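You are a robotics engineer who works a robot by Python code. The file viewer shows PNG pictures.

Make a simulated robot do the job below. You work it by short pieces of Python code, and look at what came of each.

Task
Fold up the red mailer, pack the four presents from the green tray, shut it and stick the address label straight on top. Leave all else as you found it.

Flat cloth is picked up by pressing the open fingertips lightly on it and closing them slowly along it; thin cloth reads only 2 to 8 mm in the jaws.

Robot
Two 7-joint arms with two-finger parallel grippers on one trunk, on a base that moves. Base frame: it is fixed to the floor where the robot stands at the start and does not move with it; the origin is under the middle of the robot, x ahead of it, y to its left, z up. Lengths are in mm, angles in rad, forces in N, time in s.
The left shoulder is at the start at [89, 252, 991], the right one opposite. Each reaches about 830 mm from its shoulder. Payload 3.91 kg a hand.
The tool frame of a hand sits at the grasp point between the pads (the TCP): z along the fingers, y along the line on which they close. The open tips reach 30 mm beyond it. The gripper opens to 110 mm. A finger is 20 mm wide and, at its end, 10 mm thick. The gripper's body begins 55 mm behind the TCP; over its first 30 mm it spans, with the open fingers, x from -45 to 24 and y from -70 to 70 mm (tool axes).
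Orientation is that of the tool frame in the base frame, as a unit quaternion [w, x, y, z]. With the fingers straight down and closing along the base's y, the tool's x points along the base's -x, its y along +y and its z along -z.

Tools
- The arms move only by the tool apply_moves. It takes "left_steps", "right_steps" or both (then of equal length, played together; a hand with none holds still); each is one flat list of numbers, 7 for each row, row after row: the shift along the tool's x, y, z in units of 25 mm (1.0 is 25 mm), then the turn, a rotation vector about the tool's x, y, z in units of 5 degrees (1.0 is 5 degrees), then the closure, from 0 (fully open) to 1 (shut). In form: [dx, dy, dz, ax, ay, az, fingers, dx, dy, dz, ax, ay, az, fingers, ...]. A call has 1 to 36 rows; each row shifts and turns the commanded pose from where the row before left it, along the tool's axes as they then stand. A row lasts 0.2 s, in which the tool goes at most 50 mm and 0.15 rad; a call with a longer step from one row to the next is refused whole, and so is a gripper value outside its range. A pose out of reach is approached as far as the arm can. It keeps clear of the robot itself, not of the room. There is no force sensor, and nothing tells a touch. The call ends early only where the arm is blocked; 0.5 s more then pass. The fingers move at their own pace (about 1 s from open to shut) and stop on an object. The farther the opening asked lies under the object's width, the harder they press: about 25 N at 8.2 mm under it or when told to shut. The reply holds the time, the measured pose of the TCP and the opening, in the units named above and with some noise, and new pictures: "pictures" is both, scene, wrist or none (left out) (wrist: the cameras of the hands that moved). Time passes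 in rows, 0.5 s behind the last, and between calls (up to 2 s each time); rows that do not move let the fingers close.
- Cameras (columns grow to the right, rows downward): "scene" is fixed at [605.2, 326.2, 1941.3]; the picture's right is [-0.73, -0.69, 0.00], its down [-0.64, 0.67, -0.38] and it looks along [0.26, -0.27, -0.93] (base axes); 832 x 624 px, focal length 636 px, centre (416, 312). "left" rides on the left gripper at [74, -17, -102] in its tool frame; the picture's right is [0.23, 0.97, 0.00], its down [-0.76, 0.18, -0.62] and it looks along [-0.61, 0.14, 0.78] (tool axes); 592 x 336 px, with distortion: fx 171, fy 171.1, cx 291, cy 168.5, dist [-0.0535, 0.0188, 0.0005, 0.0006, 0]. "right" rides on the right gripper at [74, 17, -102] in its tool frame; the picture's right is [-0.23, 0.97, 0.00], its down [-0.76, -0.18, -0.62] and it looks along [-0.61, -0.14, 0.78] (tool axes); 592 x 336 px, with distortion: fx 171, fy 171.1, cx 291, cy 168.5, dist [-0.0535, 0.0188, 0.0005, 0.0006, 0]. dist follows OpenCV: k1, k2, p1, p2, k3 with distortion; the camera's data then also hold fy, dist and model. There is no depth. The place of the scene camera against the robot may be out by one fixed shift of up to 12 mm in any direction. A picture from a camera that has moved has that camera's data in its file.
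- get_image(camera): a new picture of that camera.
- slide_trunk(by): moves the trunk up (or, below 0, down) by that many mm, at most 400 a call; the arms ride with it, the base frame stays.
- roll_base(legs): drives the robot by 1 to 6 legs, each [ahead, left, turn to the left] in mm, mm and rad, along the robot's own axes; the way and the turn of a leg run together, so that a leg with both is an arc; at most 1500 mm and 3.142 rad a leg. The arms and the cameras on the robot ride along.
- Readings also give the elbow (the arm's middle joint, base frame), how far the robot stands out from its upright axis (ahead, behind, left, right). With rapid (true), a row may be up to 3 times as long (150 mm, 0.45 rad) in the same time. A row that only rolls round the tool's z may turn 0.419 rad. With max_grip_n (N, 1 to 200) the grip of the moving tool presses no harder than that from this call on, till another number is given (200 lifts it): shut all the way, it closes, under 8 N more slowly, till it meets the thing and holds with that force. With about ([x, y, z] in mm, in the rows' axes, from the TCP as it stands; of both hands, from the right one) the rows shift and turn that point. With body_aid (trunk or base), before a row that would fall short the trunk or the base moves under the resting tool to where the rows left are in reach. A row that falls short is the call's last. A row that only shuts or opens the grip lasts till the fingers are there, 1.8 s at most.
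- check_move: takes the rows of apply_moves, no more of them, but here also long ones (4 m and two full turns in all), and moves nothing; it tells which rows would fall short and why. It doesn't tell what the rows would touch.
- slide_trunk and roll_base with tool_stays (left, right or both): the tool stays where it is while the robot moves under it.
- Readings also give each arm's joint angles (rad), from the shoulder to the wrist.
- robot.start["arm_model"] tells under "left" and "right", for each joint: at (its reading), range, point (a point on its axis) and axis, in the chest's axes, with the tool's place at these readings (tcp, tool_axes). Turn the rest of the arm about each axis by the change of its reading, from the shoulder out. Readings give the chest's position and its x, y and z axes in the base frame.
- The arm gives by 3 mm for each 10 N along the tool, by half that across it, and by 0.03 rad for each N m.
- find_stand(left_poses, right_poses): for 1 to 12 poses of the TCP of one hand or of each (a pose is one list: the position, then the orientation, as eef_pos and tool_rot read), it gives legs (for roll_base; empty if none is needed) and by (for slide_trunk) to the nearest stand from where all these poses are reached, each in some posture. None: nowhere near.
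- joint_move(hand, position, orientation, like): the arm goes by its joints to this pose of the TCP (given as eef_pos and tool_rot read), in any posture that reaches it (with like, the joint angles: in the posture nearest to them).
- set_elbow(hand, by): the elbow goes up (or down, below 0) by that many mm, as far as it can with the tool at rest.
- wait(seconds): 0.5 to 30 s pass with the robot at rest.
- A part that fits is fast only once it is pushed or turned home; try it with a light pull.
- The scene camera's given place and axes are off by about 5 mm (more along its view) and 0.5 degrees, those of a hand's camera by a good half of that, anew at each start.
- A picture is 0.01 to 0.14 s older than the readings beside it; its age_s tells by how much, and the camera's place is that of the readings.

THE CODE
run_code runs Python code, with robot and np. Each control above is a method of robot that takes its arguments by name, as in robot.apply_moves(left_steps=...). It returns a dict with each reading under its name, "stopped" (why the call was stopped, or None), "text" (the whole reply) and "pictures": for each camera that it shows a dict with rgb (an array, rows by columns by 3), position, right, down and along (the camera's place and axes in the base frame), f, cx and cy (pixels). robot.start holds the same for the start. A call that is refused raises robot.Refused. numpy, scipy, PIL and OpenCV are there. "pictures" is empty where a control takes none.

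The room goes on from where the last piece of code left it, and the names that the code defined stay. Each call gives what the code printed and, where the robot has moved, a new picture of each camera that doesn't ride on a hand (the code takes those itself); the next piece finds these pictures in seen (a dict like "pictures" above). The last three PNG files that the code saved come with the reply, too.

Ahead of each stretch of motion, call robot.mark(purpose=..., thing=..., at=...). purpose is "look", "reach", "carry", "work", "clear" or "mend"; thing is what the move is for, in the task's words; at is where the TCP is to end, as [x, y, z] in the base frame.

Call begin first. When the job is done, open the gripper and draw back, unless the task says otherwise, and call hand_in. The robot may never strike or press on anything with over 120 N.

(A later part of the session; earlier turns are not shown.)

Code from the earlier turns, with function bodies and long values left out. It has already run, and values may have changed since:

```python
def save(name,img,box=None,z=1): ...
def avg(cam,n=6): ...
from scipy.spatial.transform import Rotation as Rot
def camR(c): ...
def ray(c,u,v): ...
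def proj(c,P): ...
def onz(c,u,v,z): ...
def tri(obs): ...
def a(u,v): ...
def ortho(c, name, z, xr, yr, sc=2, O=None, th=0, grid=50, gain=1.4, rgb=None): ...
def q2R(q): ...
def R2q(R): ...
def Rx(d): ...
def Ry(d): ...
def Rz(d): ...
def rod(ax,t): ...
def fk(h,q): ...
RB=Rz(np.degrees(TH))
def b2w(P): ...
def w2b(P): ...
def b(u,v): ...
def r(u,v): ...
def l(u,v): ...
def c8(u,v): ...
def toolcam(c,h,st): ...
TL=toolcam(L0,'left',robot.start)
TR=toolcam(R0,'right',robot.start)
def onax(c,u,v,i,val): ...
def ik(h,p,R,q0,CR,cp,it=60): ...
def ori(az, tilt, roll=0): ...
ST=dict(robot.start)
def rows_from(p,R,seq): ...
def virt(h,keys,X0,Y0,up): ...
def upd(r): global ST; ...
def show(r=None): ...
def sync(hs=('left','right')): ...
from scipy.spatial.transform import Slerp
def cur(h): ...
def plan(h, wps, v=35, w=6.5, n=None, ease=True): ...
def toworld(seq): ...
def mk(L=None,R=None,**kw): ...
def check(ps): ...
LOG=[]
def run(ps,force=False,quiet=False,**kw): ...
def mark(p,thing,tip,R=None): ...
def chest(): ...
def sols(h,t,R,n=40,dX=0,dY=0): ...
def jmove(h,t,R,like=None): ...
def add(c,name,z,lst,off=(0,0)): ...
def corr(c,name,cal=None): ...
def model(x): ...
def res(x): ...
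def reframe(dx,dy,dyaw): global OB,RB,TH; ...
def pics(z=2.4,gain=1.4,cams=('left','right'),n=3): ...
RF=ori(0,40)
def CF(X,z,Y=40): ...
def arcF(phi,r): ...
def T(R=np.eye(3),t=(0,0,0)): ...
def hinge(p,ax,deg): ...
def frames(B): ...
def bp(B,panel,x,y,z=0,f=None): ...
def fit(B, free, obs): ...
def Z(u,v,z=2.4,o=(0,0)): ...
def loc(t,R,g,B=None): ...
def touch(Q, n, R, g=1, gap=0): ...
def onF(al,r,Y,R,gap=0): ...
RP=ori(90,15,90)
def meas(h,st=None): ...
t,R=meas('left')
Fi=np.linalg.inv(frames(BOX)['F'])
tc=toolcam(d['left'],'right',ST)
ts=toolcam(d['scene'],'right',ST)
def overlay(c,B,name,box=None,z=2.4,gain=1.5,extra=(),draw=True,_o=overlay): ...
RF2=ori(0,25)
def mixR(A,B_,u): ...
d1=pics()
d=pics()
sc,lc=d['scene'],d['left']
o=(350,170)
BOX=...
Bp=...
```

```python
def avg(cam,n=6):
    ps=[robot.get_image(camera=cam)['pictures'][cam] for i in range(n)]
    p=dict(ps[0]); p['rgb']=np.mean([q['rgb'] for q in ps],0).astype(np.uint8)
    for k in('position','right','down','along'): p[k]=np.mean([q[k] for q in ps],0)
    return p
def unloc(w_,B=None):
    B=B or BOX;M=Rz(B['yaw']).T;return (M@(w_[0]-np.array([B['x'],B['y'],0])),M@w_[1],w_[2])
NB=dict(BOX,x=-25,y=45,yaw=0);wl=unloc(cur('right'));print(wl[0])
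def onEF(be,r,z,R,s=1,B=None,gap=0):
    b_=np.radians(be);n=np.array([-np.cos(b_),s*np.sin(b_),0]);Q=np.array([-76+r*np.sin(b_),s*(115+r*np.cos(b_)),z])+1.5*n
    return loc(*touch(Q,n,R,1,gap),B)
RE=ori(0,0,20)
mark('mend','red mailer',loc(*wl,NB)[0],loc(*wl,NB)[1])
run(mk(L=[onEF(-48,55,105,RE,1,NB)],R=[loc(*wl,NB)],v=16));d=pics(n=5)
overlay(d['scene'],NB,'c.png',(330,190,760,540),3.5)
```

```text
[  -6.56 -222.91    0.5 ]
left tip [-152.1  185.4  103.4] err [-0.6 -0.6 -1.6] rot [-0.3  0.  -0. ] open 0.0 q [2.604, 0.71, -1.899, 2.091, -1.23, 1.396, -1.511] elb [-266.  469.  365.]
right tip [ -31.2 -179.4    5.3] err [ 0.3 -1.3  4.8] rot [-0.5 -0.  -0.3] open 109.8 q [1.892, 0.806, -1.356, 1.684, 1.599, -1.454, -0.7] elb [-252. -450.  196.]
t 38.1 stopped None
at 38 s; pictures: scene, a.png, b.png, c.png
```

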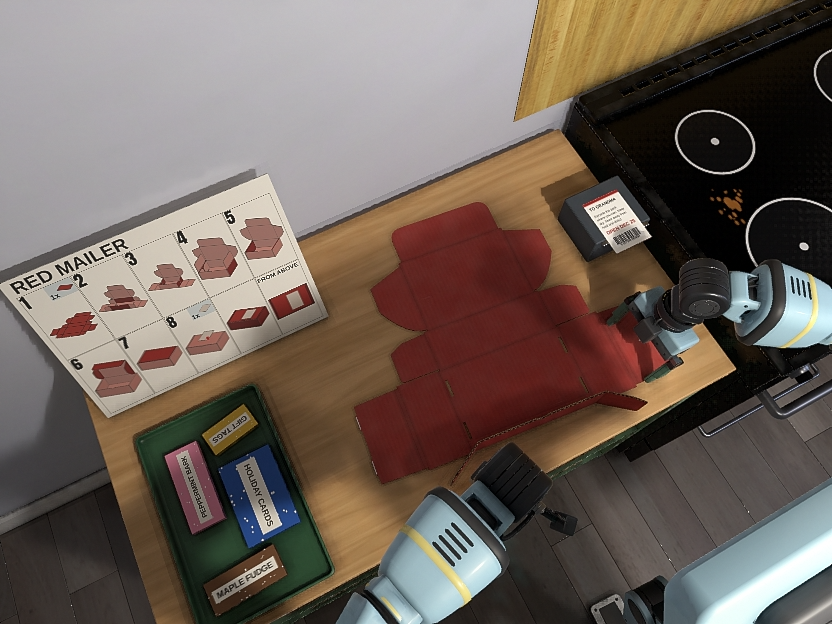

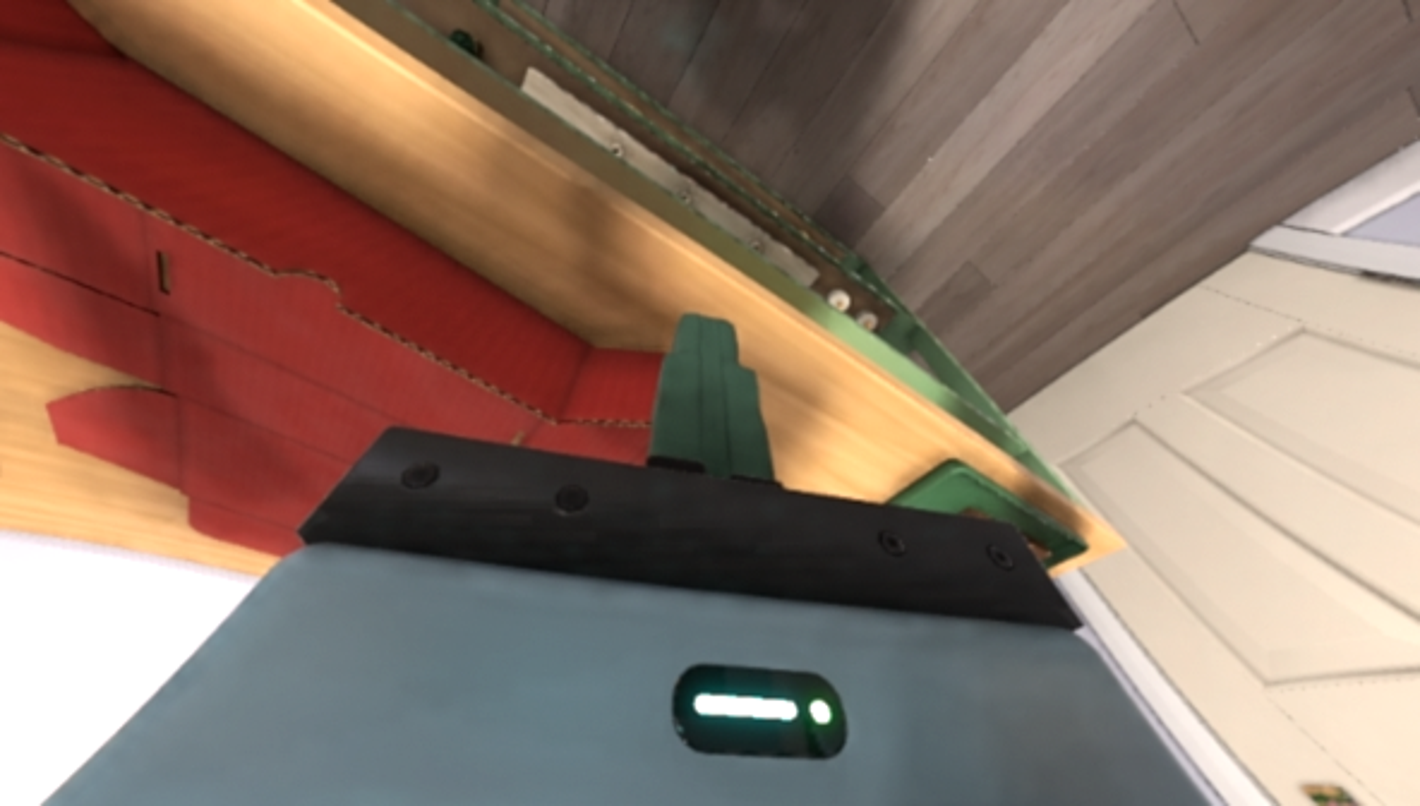

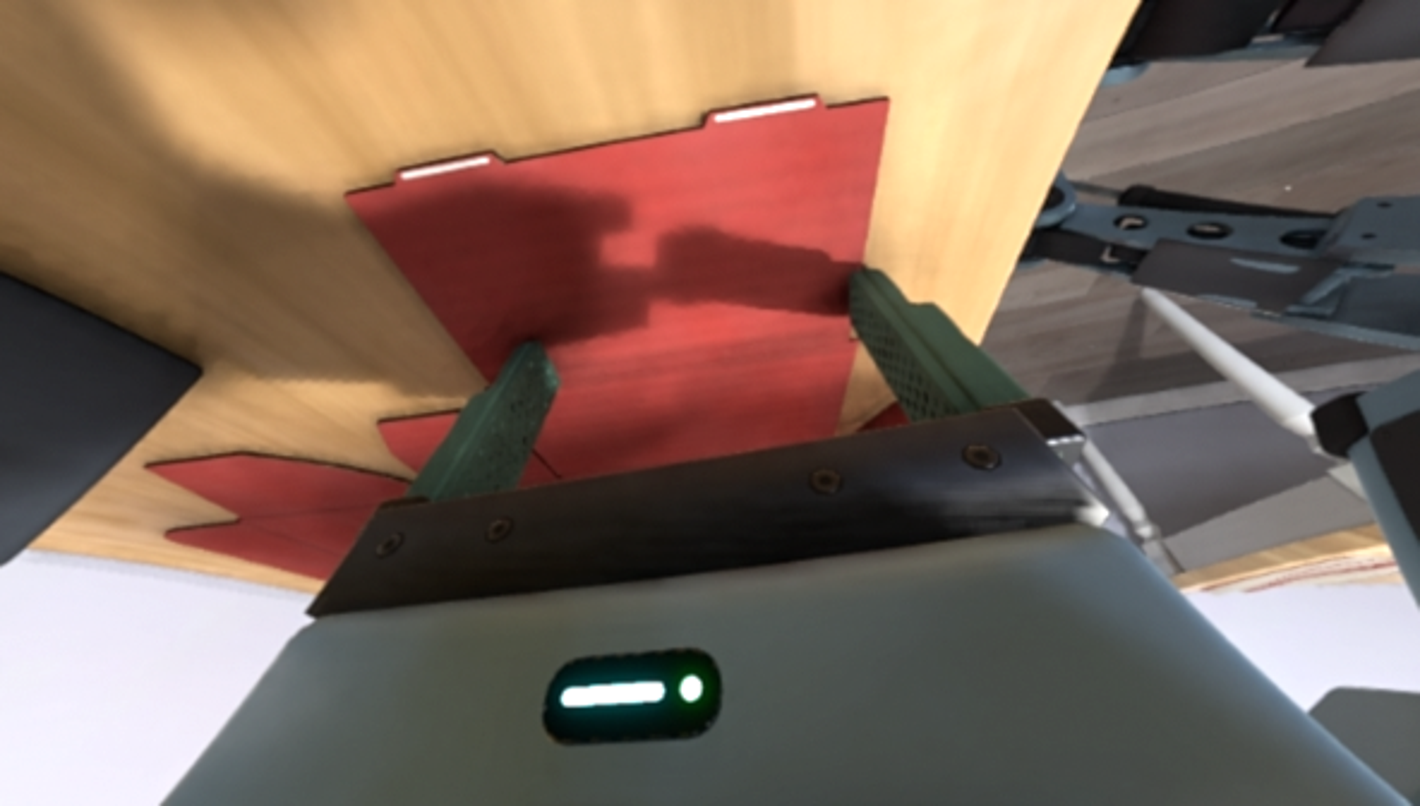

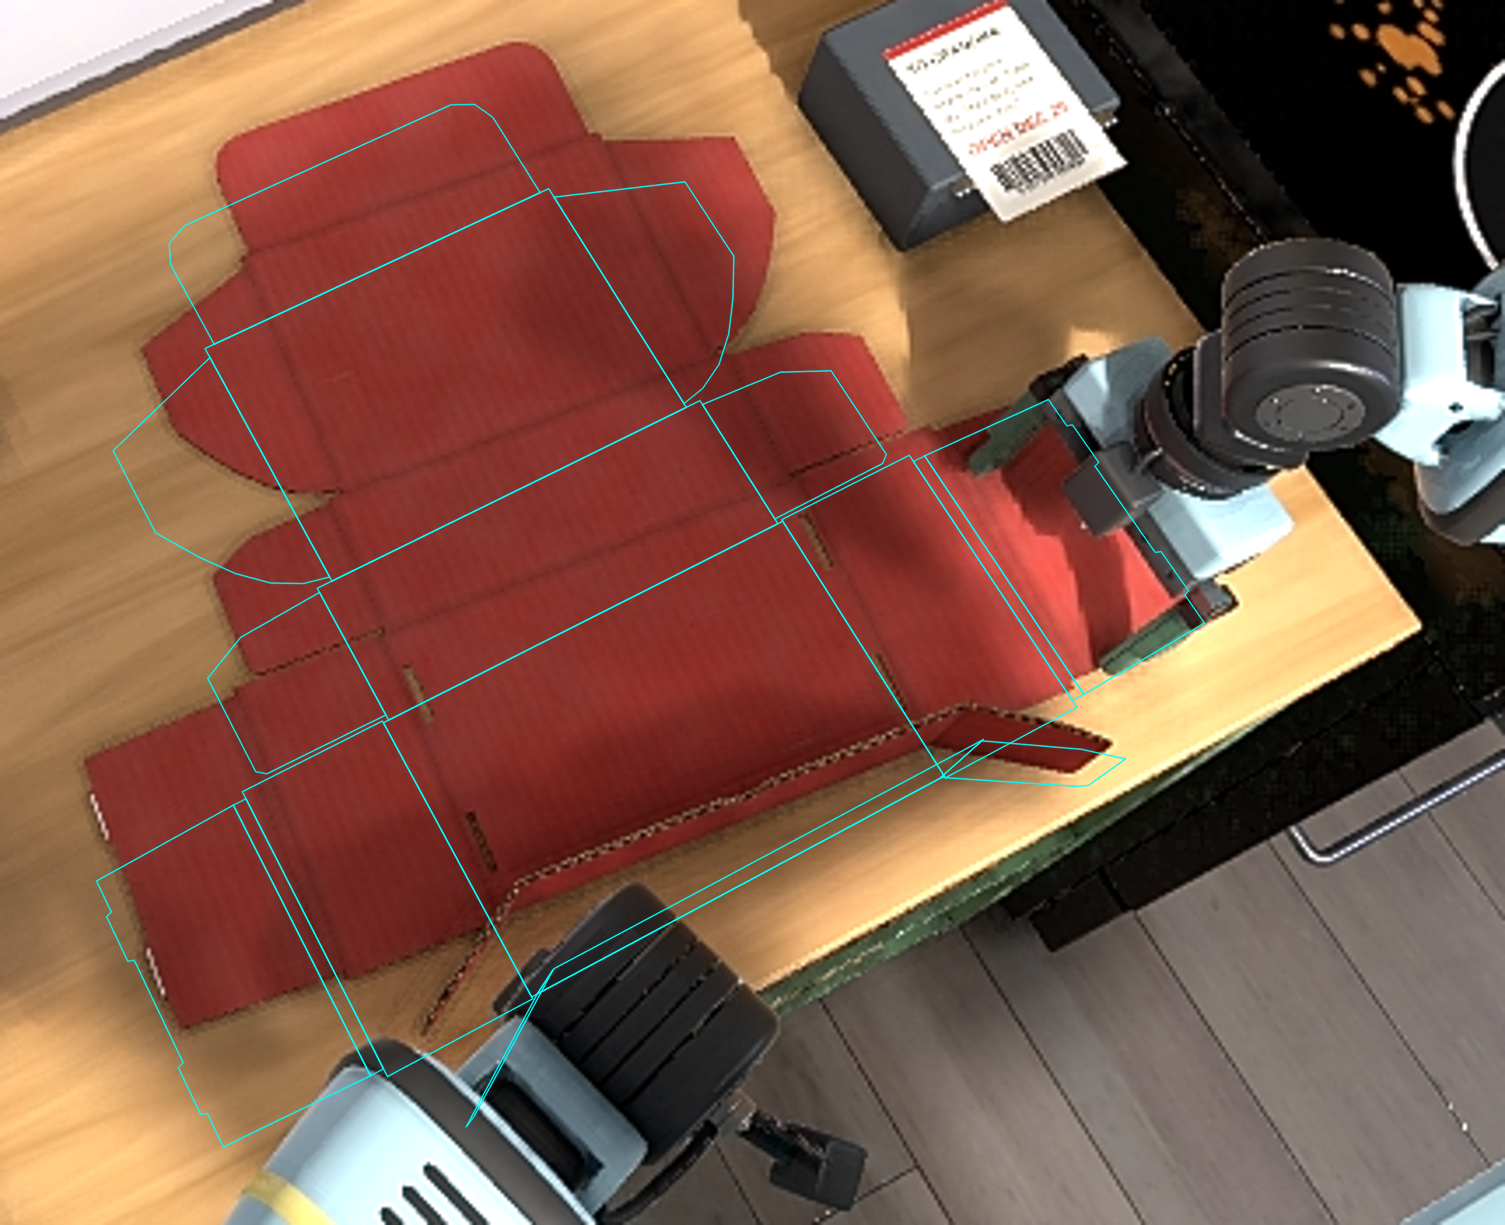

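```python
sc,lc,rc=d['scene'],d['left'],d['right'];o=(330,190)
BOX=fit(BOX,['x','y','yaw','F','eFL','eFR'],[(sc,'iL',(-70,280.5,1.5),Z(185,1027,3.5,o)),(sc,'iL',(70,280.5,1.5),Z(84,760,3.5,o)),(sc,'wL',(272,176,1.5),Z(143,352,3.5,o)),(sc,'wR',(272,-176,1.5),Z(735,136,3.5,o)),(sc,'floor',(41,-111.3,1.5),Z(817,542,3.5,o)),(rc,'iR',(-70,-280.5,1.5),Z(888,100)),(rc,'iR',(70,-280.5,1.5),Z(346,197)),
 (sc,'F',(-154.4,115),Z(520,882,3.5,o)),(sc,'F',(-154.4,-115),Z(968,705,3.5,o)),(sc,'eFL',(-137.3,186.5),Z(424,1033,3.5,o)),(sc,'eFR',(-137.3,-186.5),Z(1113,743,3.5,o)),(lc,'F',(-154.4,115),Z(553,422)),(lc,'floor',(41,-111.3,1.5),Z(163,272))])
def mpose(h,c):
    # tool pose from an averaged hand picture
    tc=corr({'left':TL,'right':TR}[h],h);R=camR(c)@camR(tc).T;p=c['position']-R@tc['position'];return w2b(p+30*R[:,2]),RB.T@R
for h in('left','right'):
    t,R=mpose(h,d[h]);print(h,t,t-cur(h)[0],unloc((t,R,0))[0],[ (t+s*60*R[:,1]) for s in(1,-1)])
overlay(sc,BOX,'a.png',(330,190,760,540),3.5);overlay(rc,BOX,'b.png',(180,90,420,220),6,1.6)
```

```text
{'x': 6.3, 'y': 33.2, 'yaw': -5.3, 'F': 88.0, 'eFL': -32.1, 'eFR': -34.3} res [0.9 0.3 1.4 1.8 2.2 2.3 1.5 0.8 0.9 4.1 1.3 1.  2.4]
left [-151.88  185.61  103.24] [-0.4  -0.53 -1.76] [-171.71  137.05  103.24] [array([-172.3 ,  242.02,  102.98]), array([-131.45,  129.19,  103.51])]
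right [ -28.13 -179.32    4.76] [ 3.43 -1.41  4.26] [ -14.49 -214.76    4.76] [array([ -88.13, -178.87,    4.84]), array([  31.87, -179.77,    4.67])]
at 38 s; pictures: a.png, b.png
```

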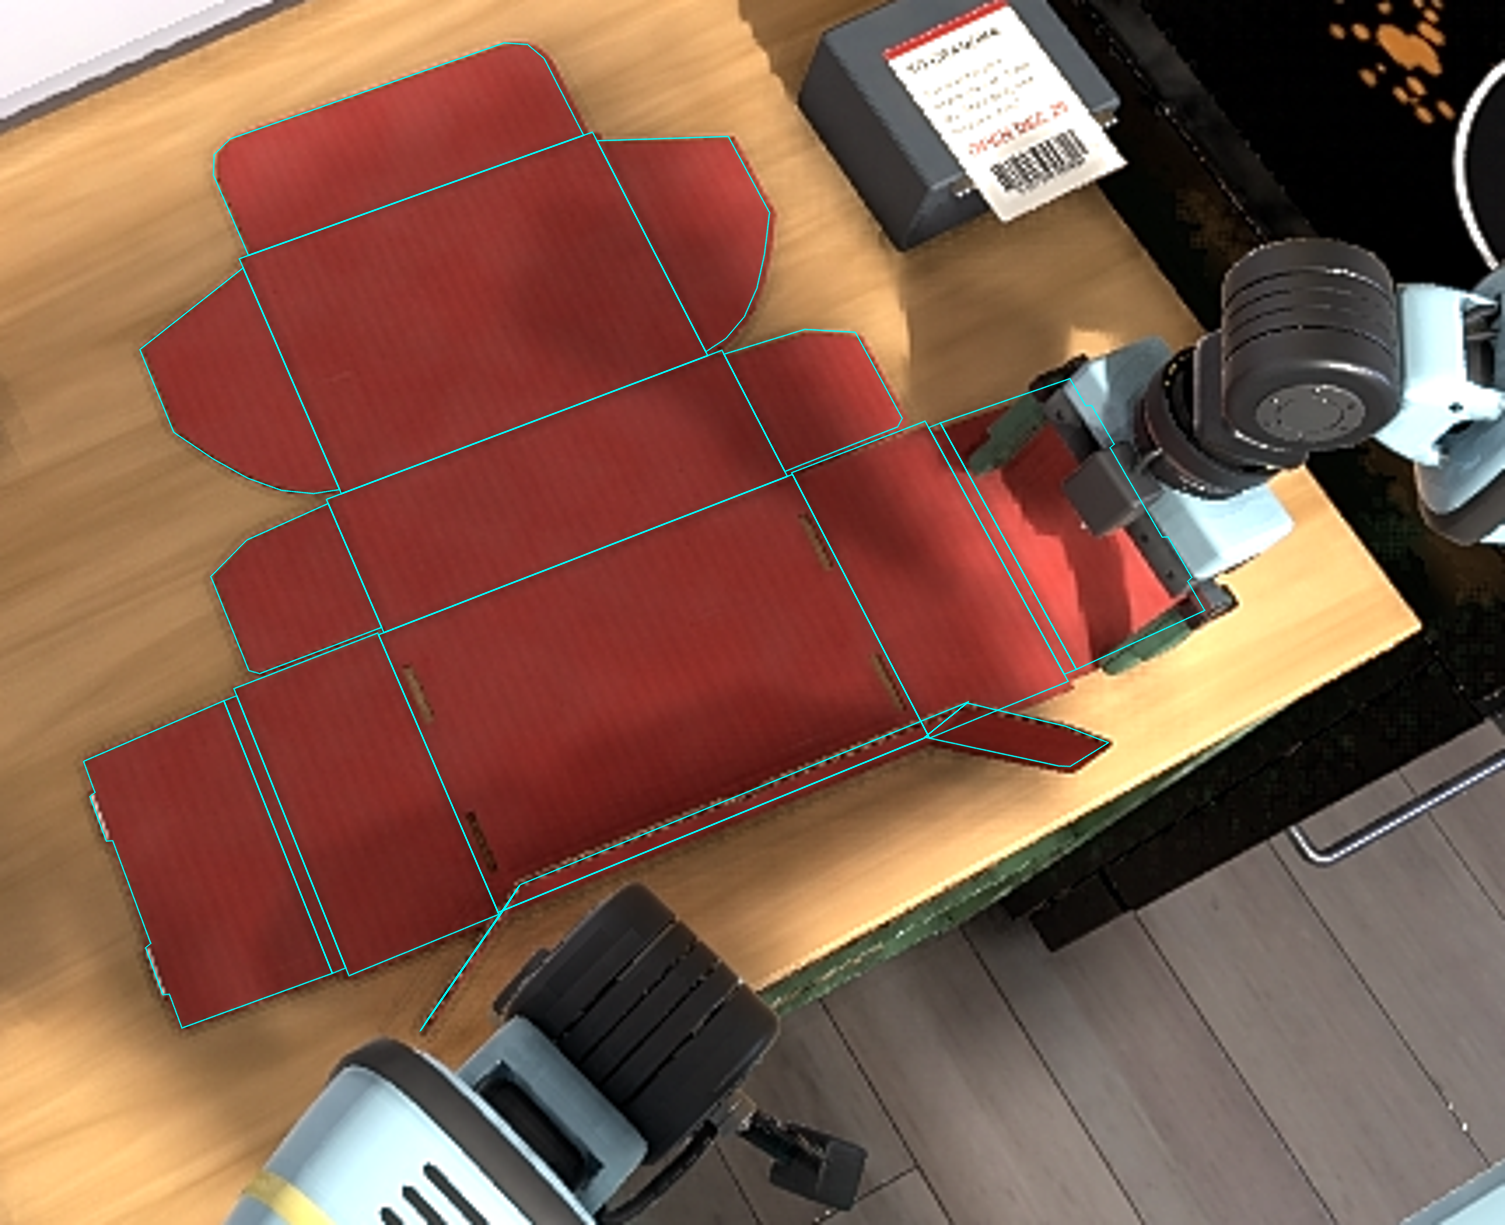

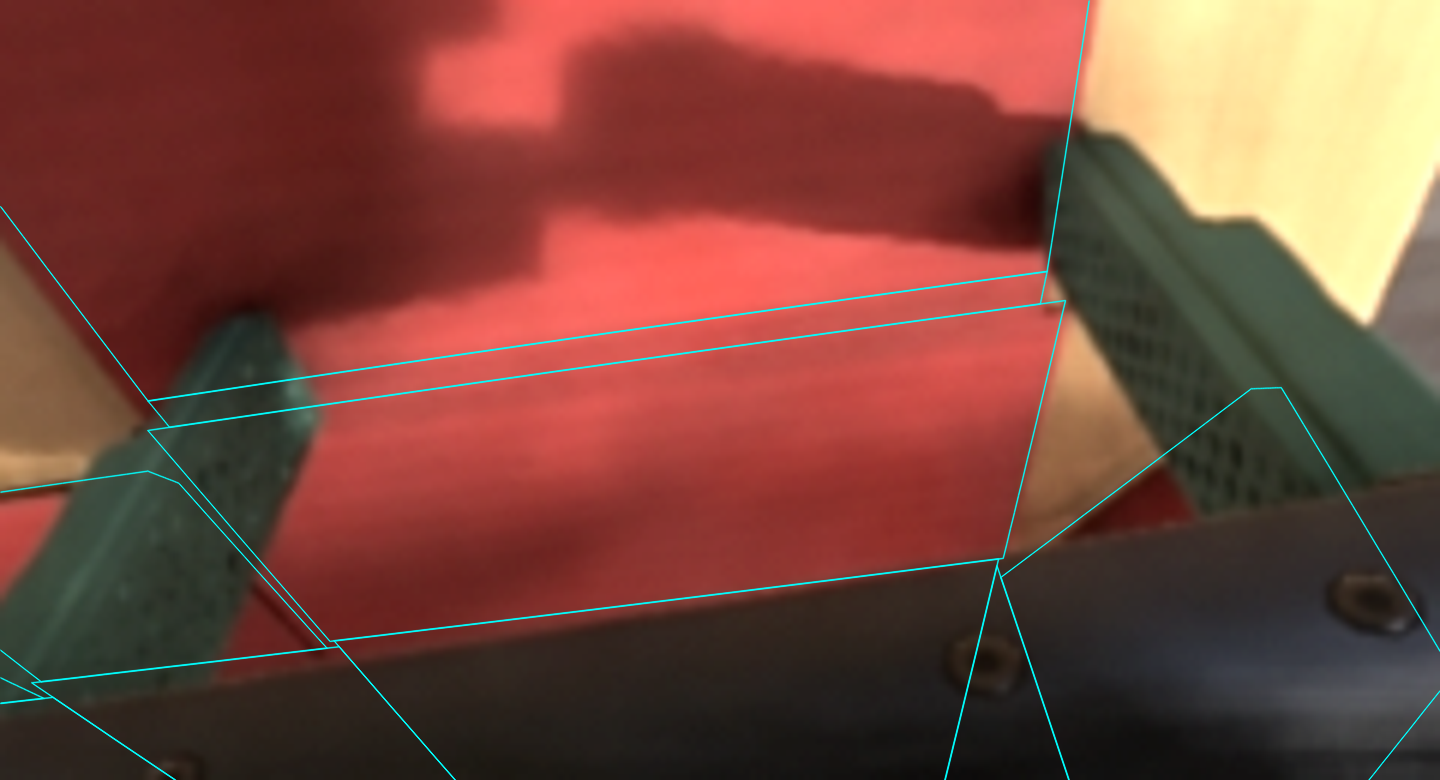

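```python
RE=ori(0,0,20)
mark('reach','left front ear of the red mailer',onEF(-46,55,22,RE)[0],RE)
t0,R0_,_=cur('right')
run(mk(L=[onEF(-47,55,70,RE),onEF(-46,55,22,RE)],R=[(t0+[0,0,12],R0_,0),loc([0,-217,12],RP,.12),loc([0,-217,.5],RP,.12)],v=18))
mark('work','left front ear of the red mailer',onEF(135,55,22,RE)[0],RE)
run(mk(L=[onEF(b_,55,22,ori(0,0,20+15*max(b_,0)/135)) for b_ in range(-30,136,15)],v=20));d1=pics(n=1)
overlay(d1['scene'],dict(BOX,eFL=135),'c.png',(330,190,760,540),3.5);overlay(d1['left'],dict(BOX,eFL=135),'a.png')
```

```text
left tip [-106.3  185.    21.3] err [-1.1 -2.1 -0.7] rot [-0.2 -0.1  0.2] open 0.0 q [2.423, 0.649, -1.977, 1.951, -1.401, 1.285, -1.665] elb [-239.  453.  322.]
right tip [ -14.4 -183.1    5.8] err [-0.4 -0.3  5.3] rot [ 0.1  0.1 -0. ] open 97.8 q [1.887, 0.789, -1.344, 1.627, 1.587, -1.443, -0.656] elb [-251. -444.  197.]
t 40.3 stopped None
left tip [-15.1 129.9  24.8] err [-1.3  8.9  2.8] rot [ 1.1 -0.1  1.1] open 0.0 q [2.342, 0.353, -1.951, 1.468, -1.312, 1.33, -1.576] elb [-194.  367.  313.]
right tip [ -13.2 -183.     4.4] err [0.2 0.3 3.9] rot [-0.6 -0.9 -0.5] open 96.6 q [1.878, 0.792, -1.349, 1.634, 1.567, -1.431, -0.648] elb [-250. -446.  198.]
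t 42.9 stopped None
at 43 s; pictures: scene, b.png, c.png, a.png
```

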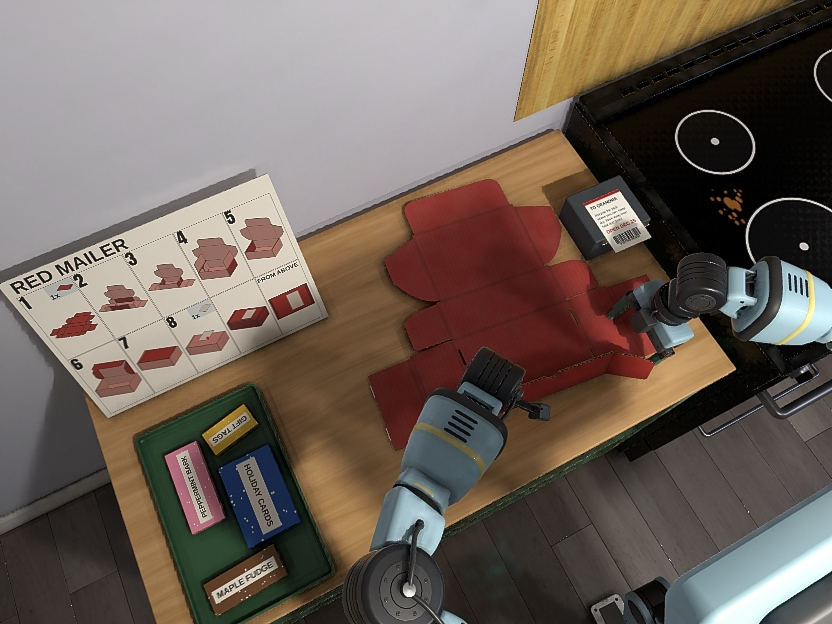

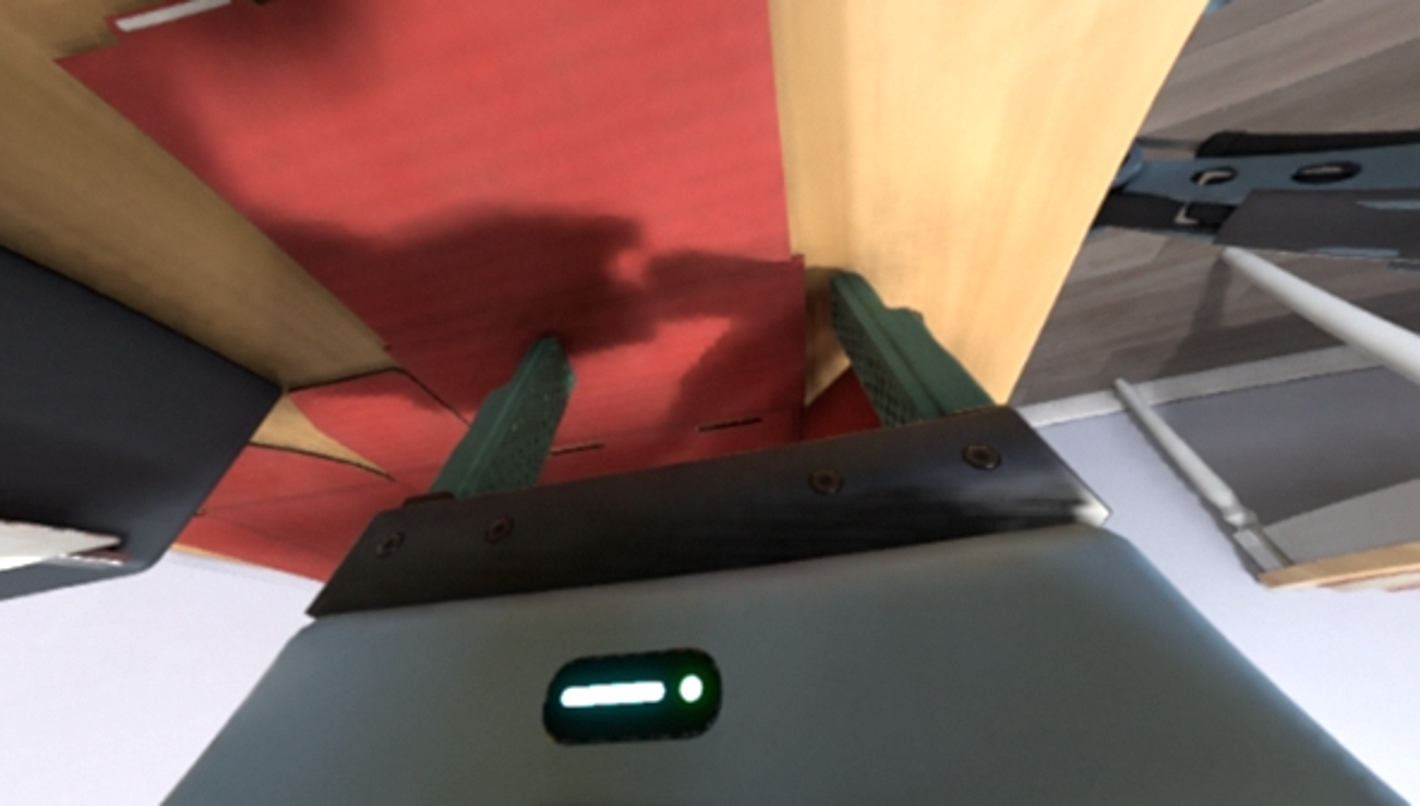

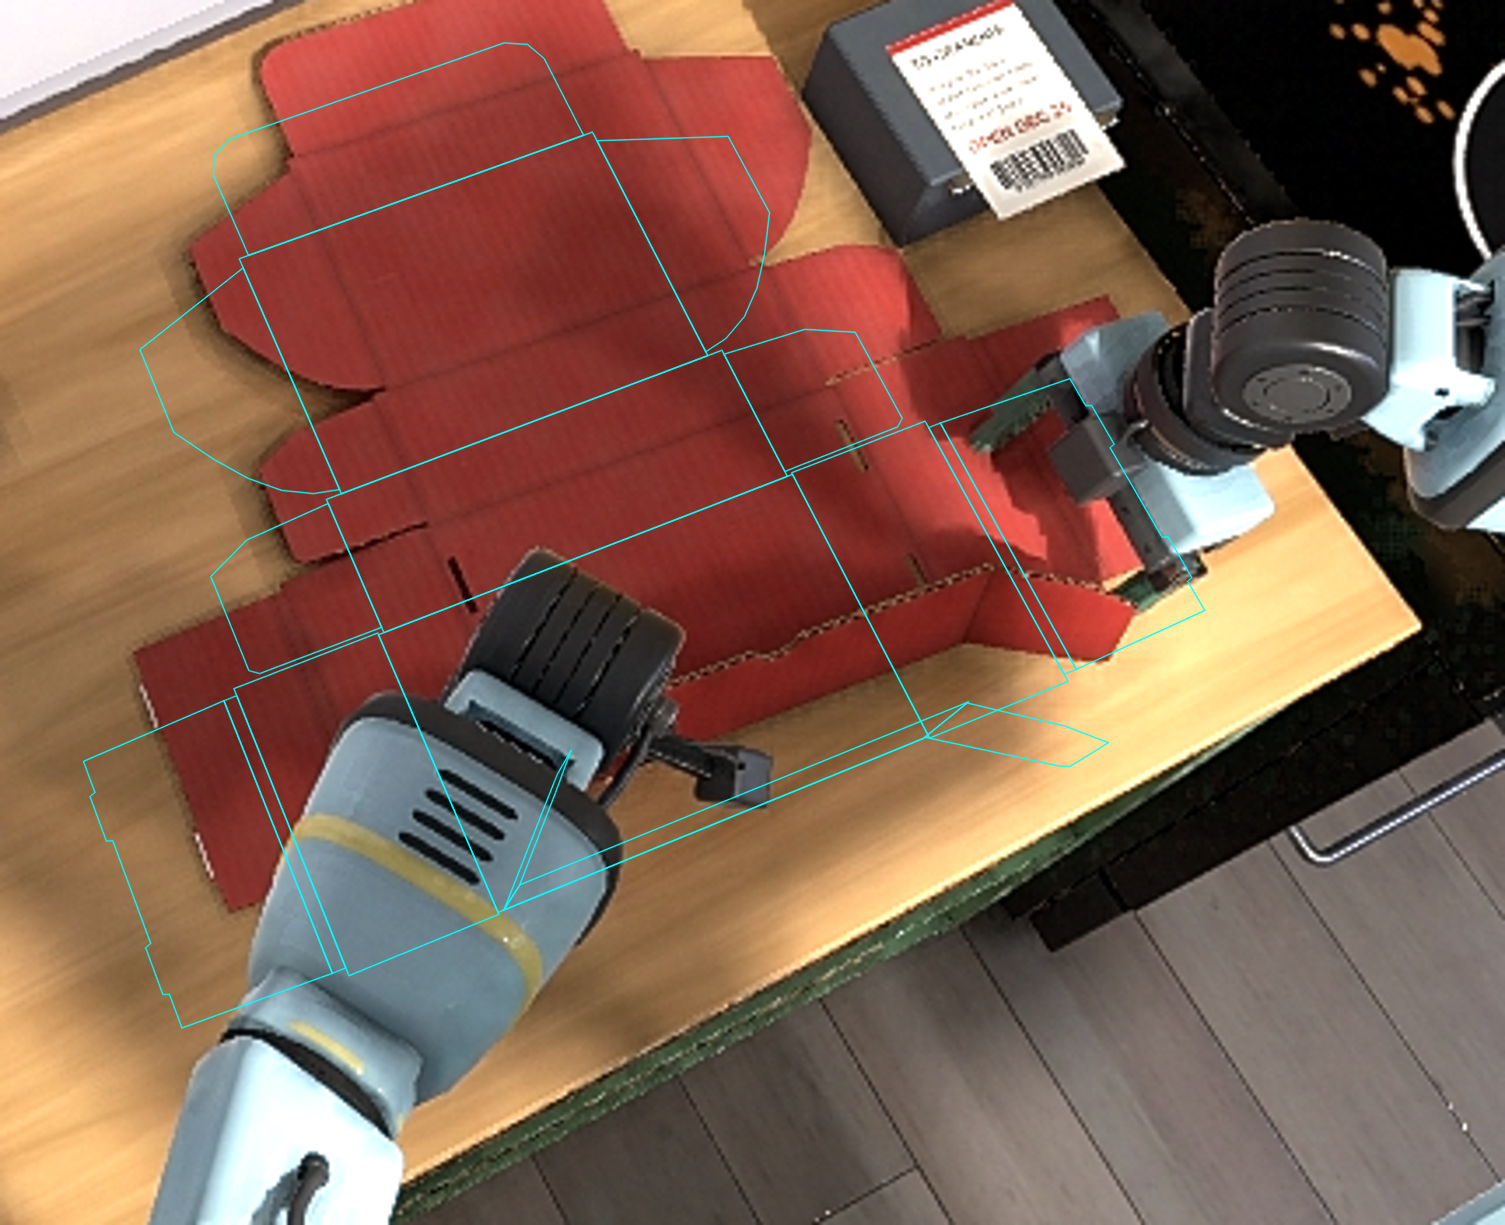

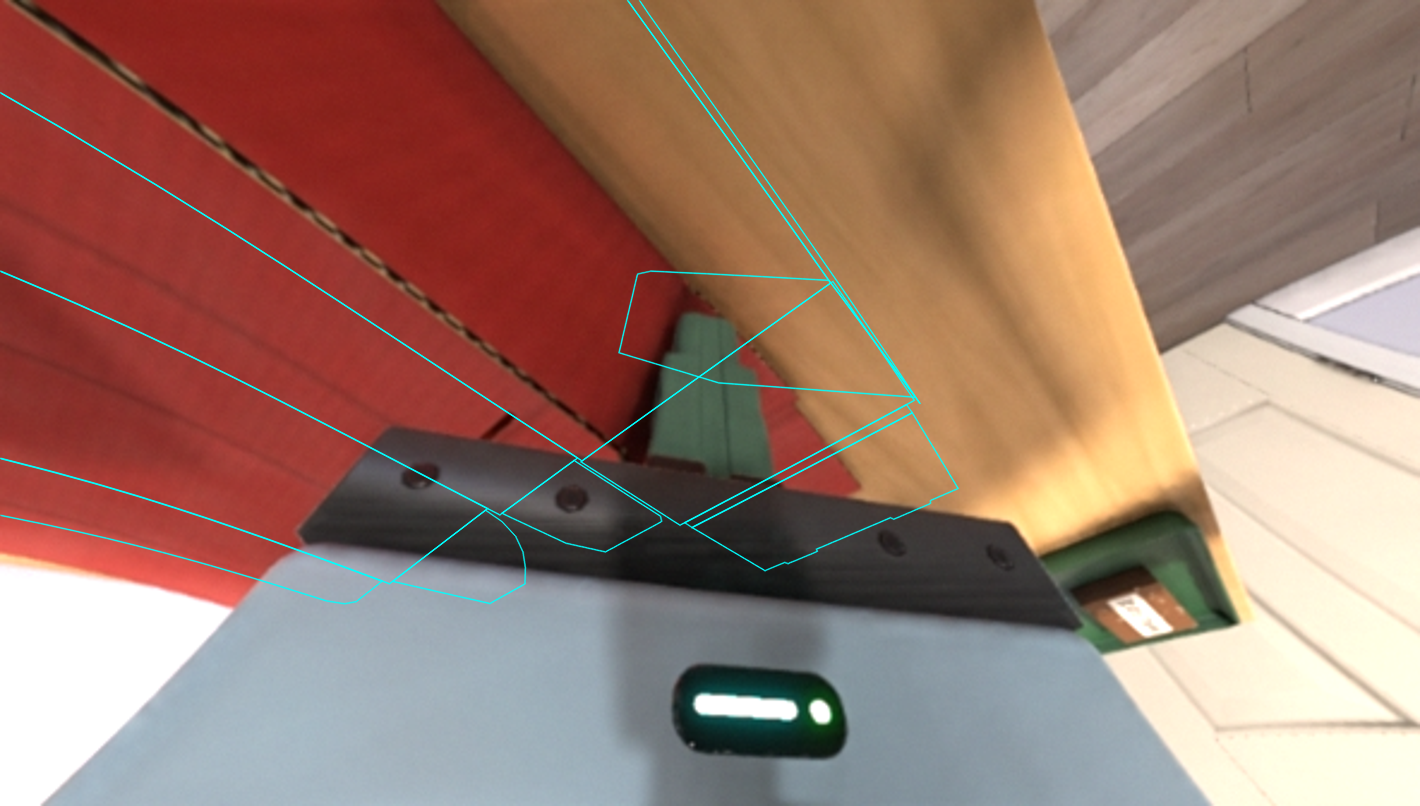

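```python
t,R,g=cur('left');mark('mend','red mailer',t+[-6,22,0],R)
run(mk(L=[(t+[-6,22,0],R,1)],v=15));d=pics(n=1)
sc,lc,rc=d1['scene'],d1['left'],d1['right'];o=(330,190)
Bj=fit(dict(BOX,x=45,y=-5,F=100),['x','y','yaw','F','eFR'],[(sc,'iL',(-70,280.5,1.5),Z(228,912,3.5,o)),(sc,'iL',(70,280.5,1.5),Z(134,652,3.5,o)),(sc,'wR',(272,-176,1.5),Z(772,57,3.5,o)),(sc,'floor',(41,-111.3,1.5),Z(852,445,3.5,o)),(rc,'oR',(-77,-197,1.5),Z(803,255)),(rc,'iR',(70,-280.5,1.5),Z(56,63)),
 (sc,'F',(-154.4,-115),Z(992,567,3.5,o)),(sc,'eFR',(-137.3,-186.5),Z(1137,613,3.5,o)),(lc,'F',(-154.4,115),Z(628,455))])
overlay(d1['left'],dict(Bj,eFL=45),'a.png',(150,60,450,240),5,2);overlay(d['left'],dict(Bj,eFL=45),'b.png',(150,60,450,240),5,2,draw=False);overlay(d['scene'],Bj,'c.png',(330,160,760,510),3.5)
```

```text
left tip [-19.9 139.8  20.7] err [-0.1 -2.6 -1.3] rot [ 0.  -0.1  0.1] open 0.0 q [2.342, 0.41, -1.95, 1.525, -1.323, 1.311, -1.592] elb [-199.  381.  313.]
right tip [ -13.1 -183.1    4.2] err [ 0.4 -0.2  3.7] rot [-0.1 -0.8  0. ] open 96.5 q [1.878, 0.792, -1.347, 1.635, 1.569, -1.428, -0.653] elb [-252. -448.  198.]
t 43.8 stopped None
{'x': 44.0, 'y': -11.9, 'yaw': -5.7, 'F': 97.9, 'eFR': -35.0} res [ 0.5  0.7  2.3  1.9  0.4  1.8  0.9  1.1 13.7]
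at 44 s; pictures: scene, a.png, b.png, c.png
```

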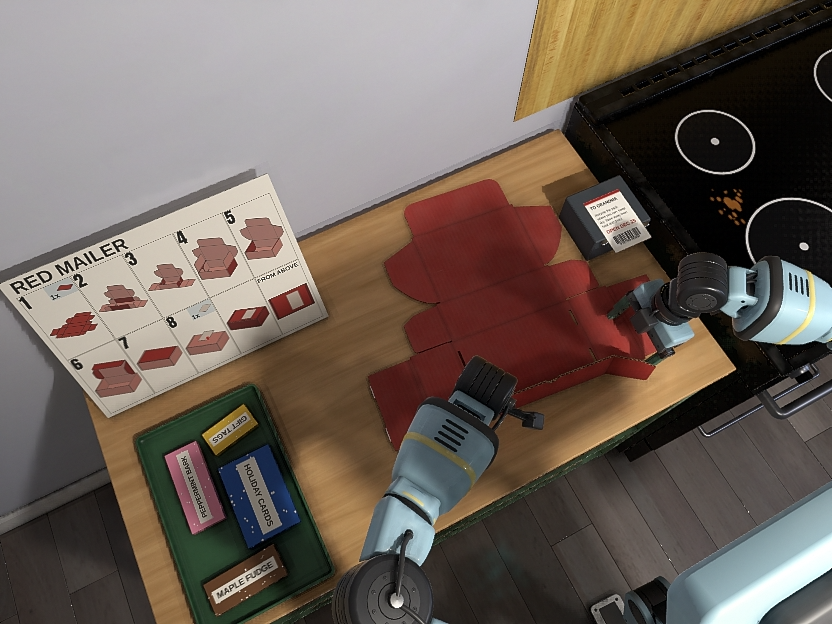

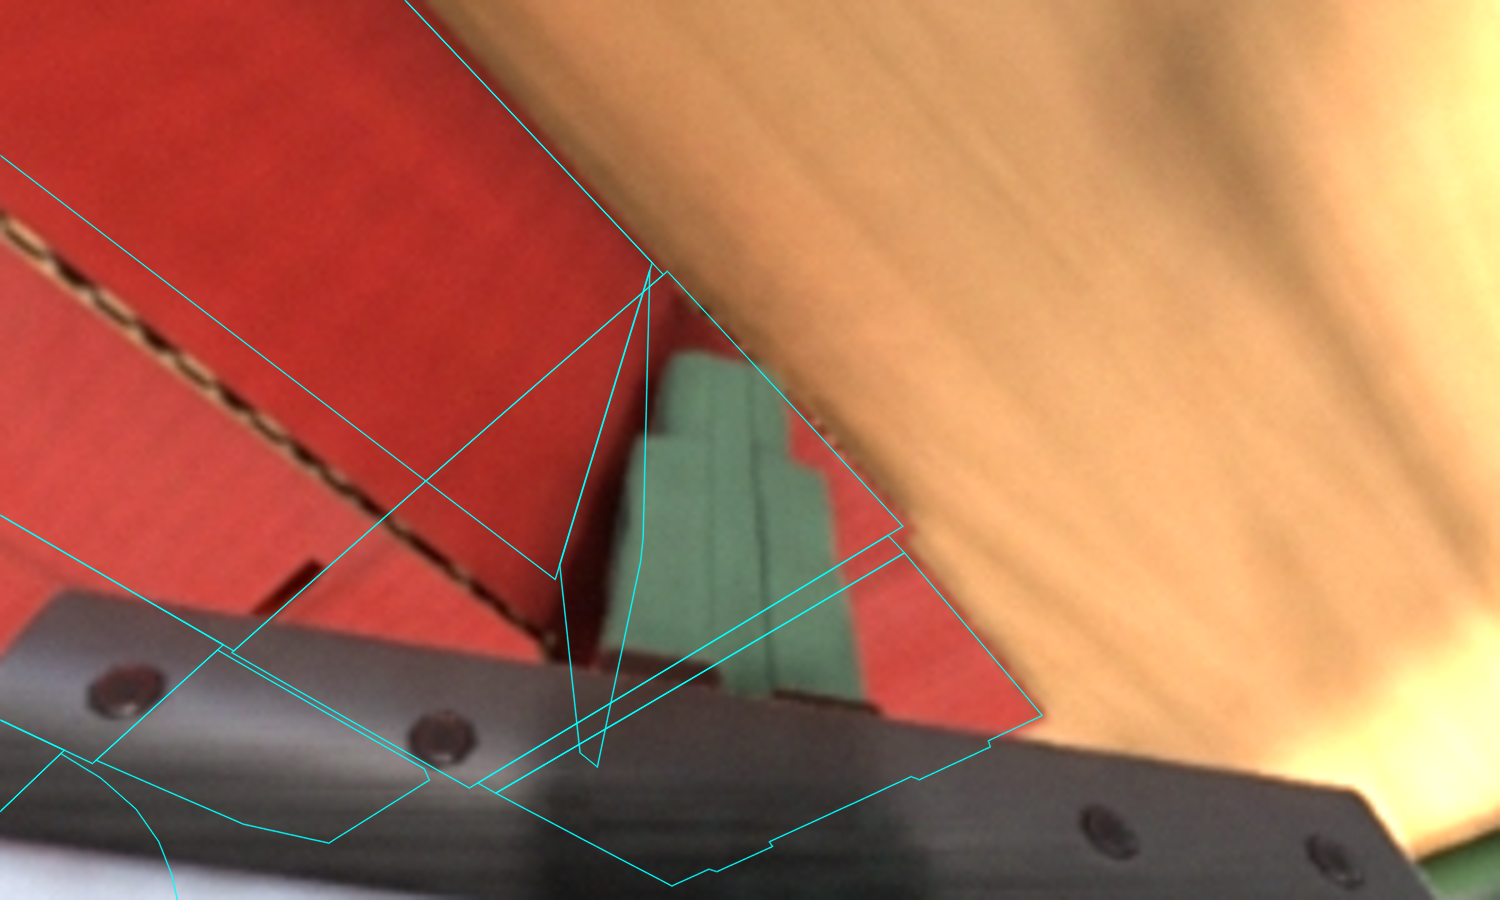

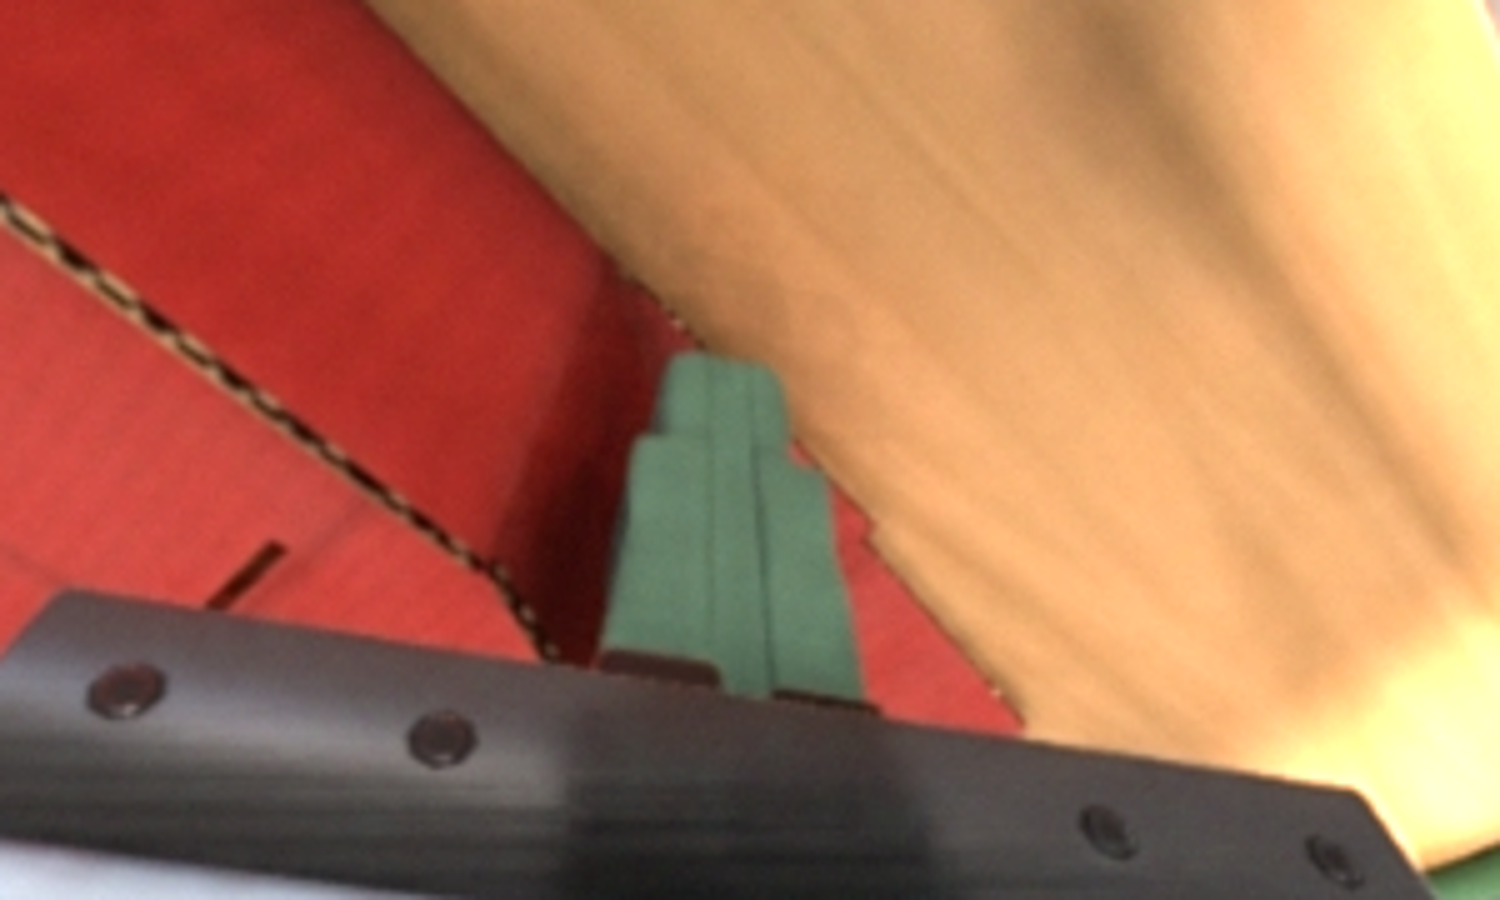

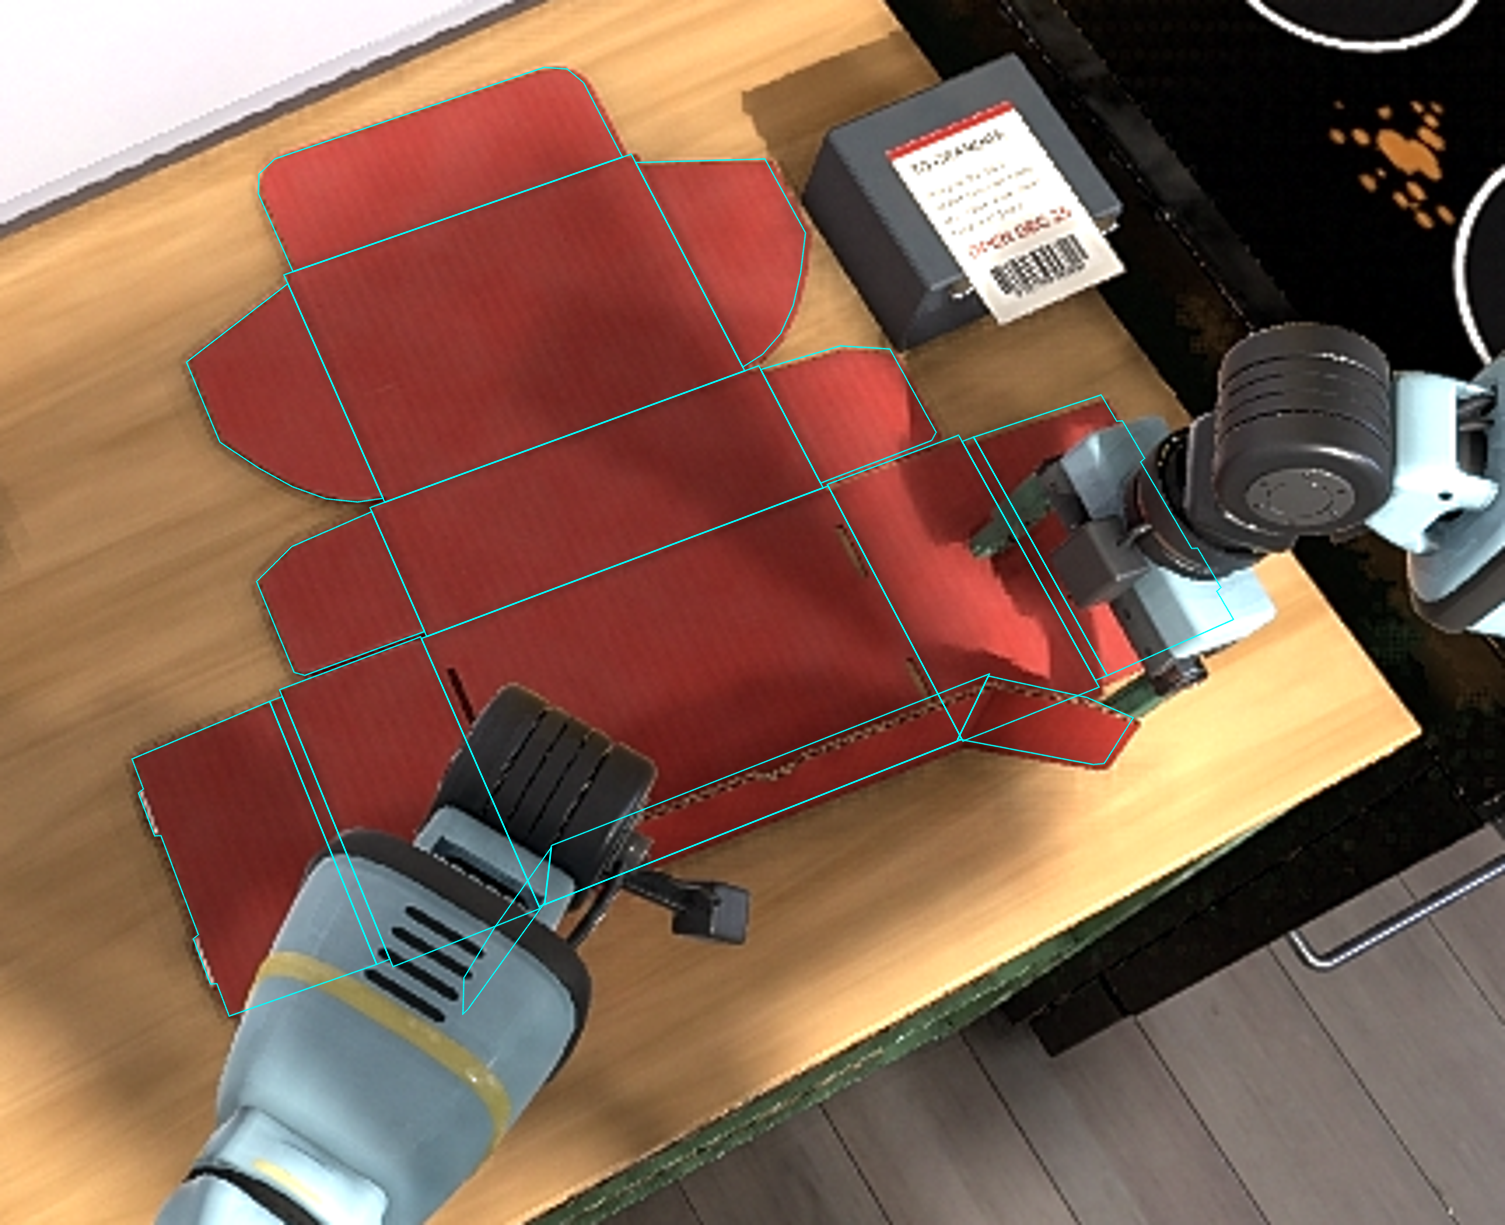

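```python
BOX=dict(Bj,F=95,eFL=45,x=43.5,y=-12.5)
RW=ori(90,25,90)
tl,Rl,_=cur('left');tr,Rr,_=cur('right')
mark('mend','front wall of the red mailer',loc([-73,-15,35],RW,1)[0],RW)
ok=run(mk(L=[(tl+[-12,14,25],Rl,1),(tl+[-40,55,85],ori(-90,15,25),1)],R=[(tr+[2,-3,40],Rr,.12),loc([-35,-165,108],ori(90,20,90),.3),loc([-70,-45,105],RW,.55),loc([-73,-20,60],RW,.6),loc([-73,-15,35],RW,.6)],v=32))
d=pics(n=1);overlay(d['scene'],BOX,'c.png',(330,160,760,510),3.5);overlay(d['left'],BOX,'a.png');overlay(d['right'],BOX,'b.png')
```

```text
left tip [-58.9 195.4 106. ] err [ 0.9 -1.9 -1. ] rot [-0.  -0.1  0.2] open 0.0 q [2.456, 0.771, -1.834, 1.768, -1.168, 1.3, -1.778] elb [-259.  485.  332.]
right tip [-31.9 -19.1  34.6] err [-1.2  1.  -0.4] rot [0.1 0.1 0.2] open 43.3 q [1.908, 0.527, -1.344, 1.656, 1.578, -1.304, -0.375] elb [-205. -375.  196.]
t 46.8 stopped None
at 47 s; pictures: scene, c.png, a.png, b.png
```

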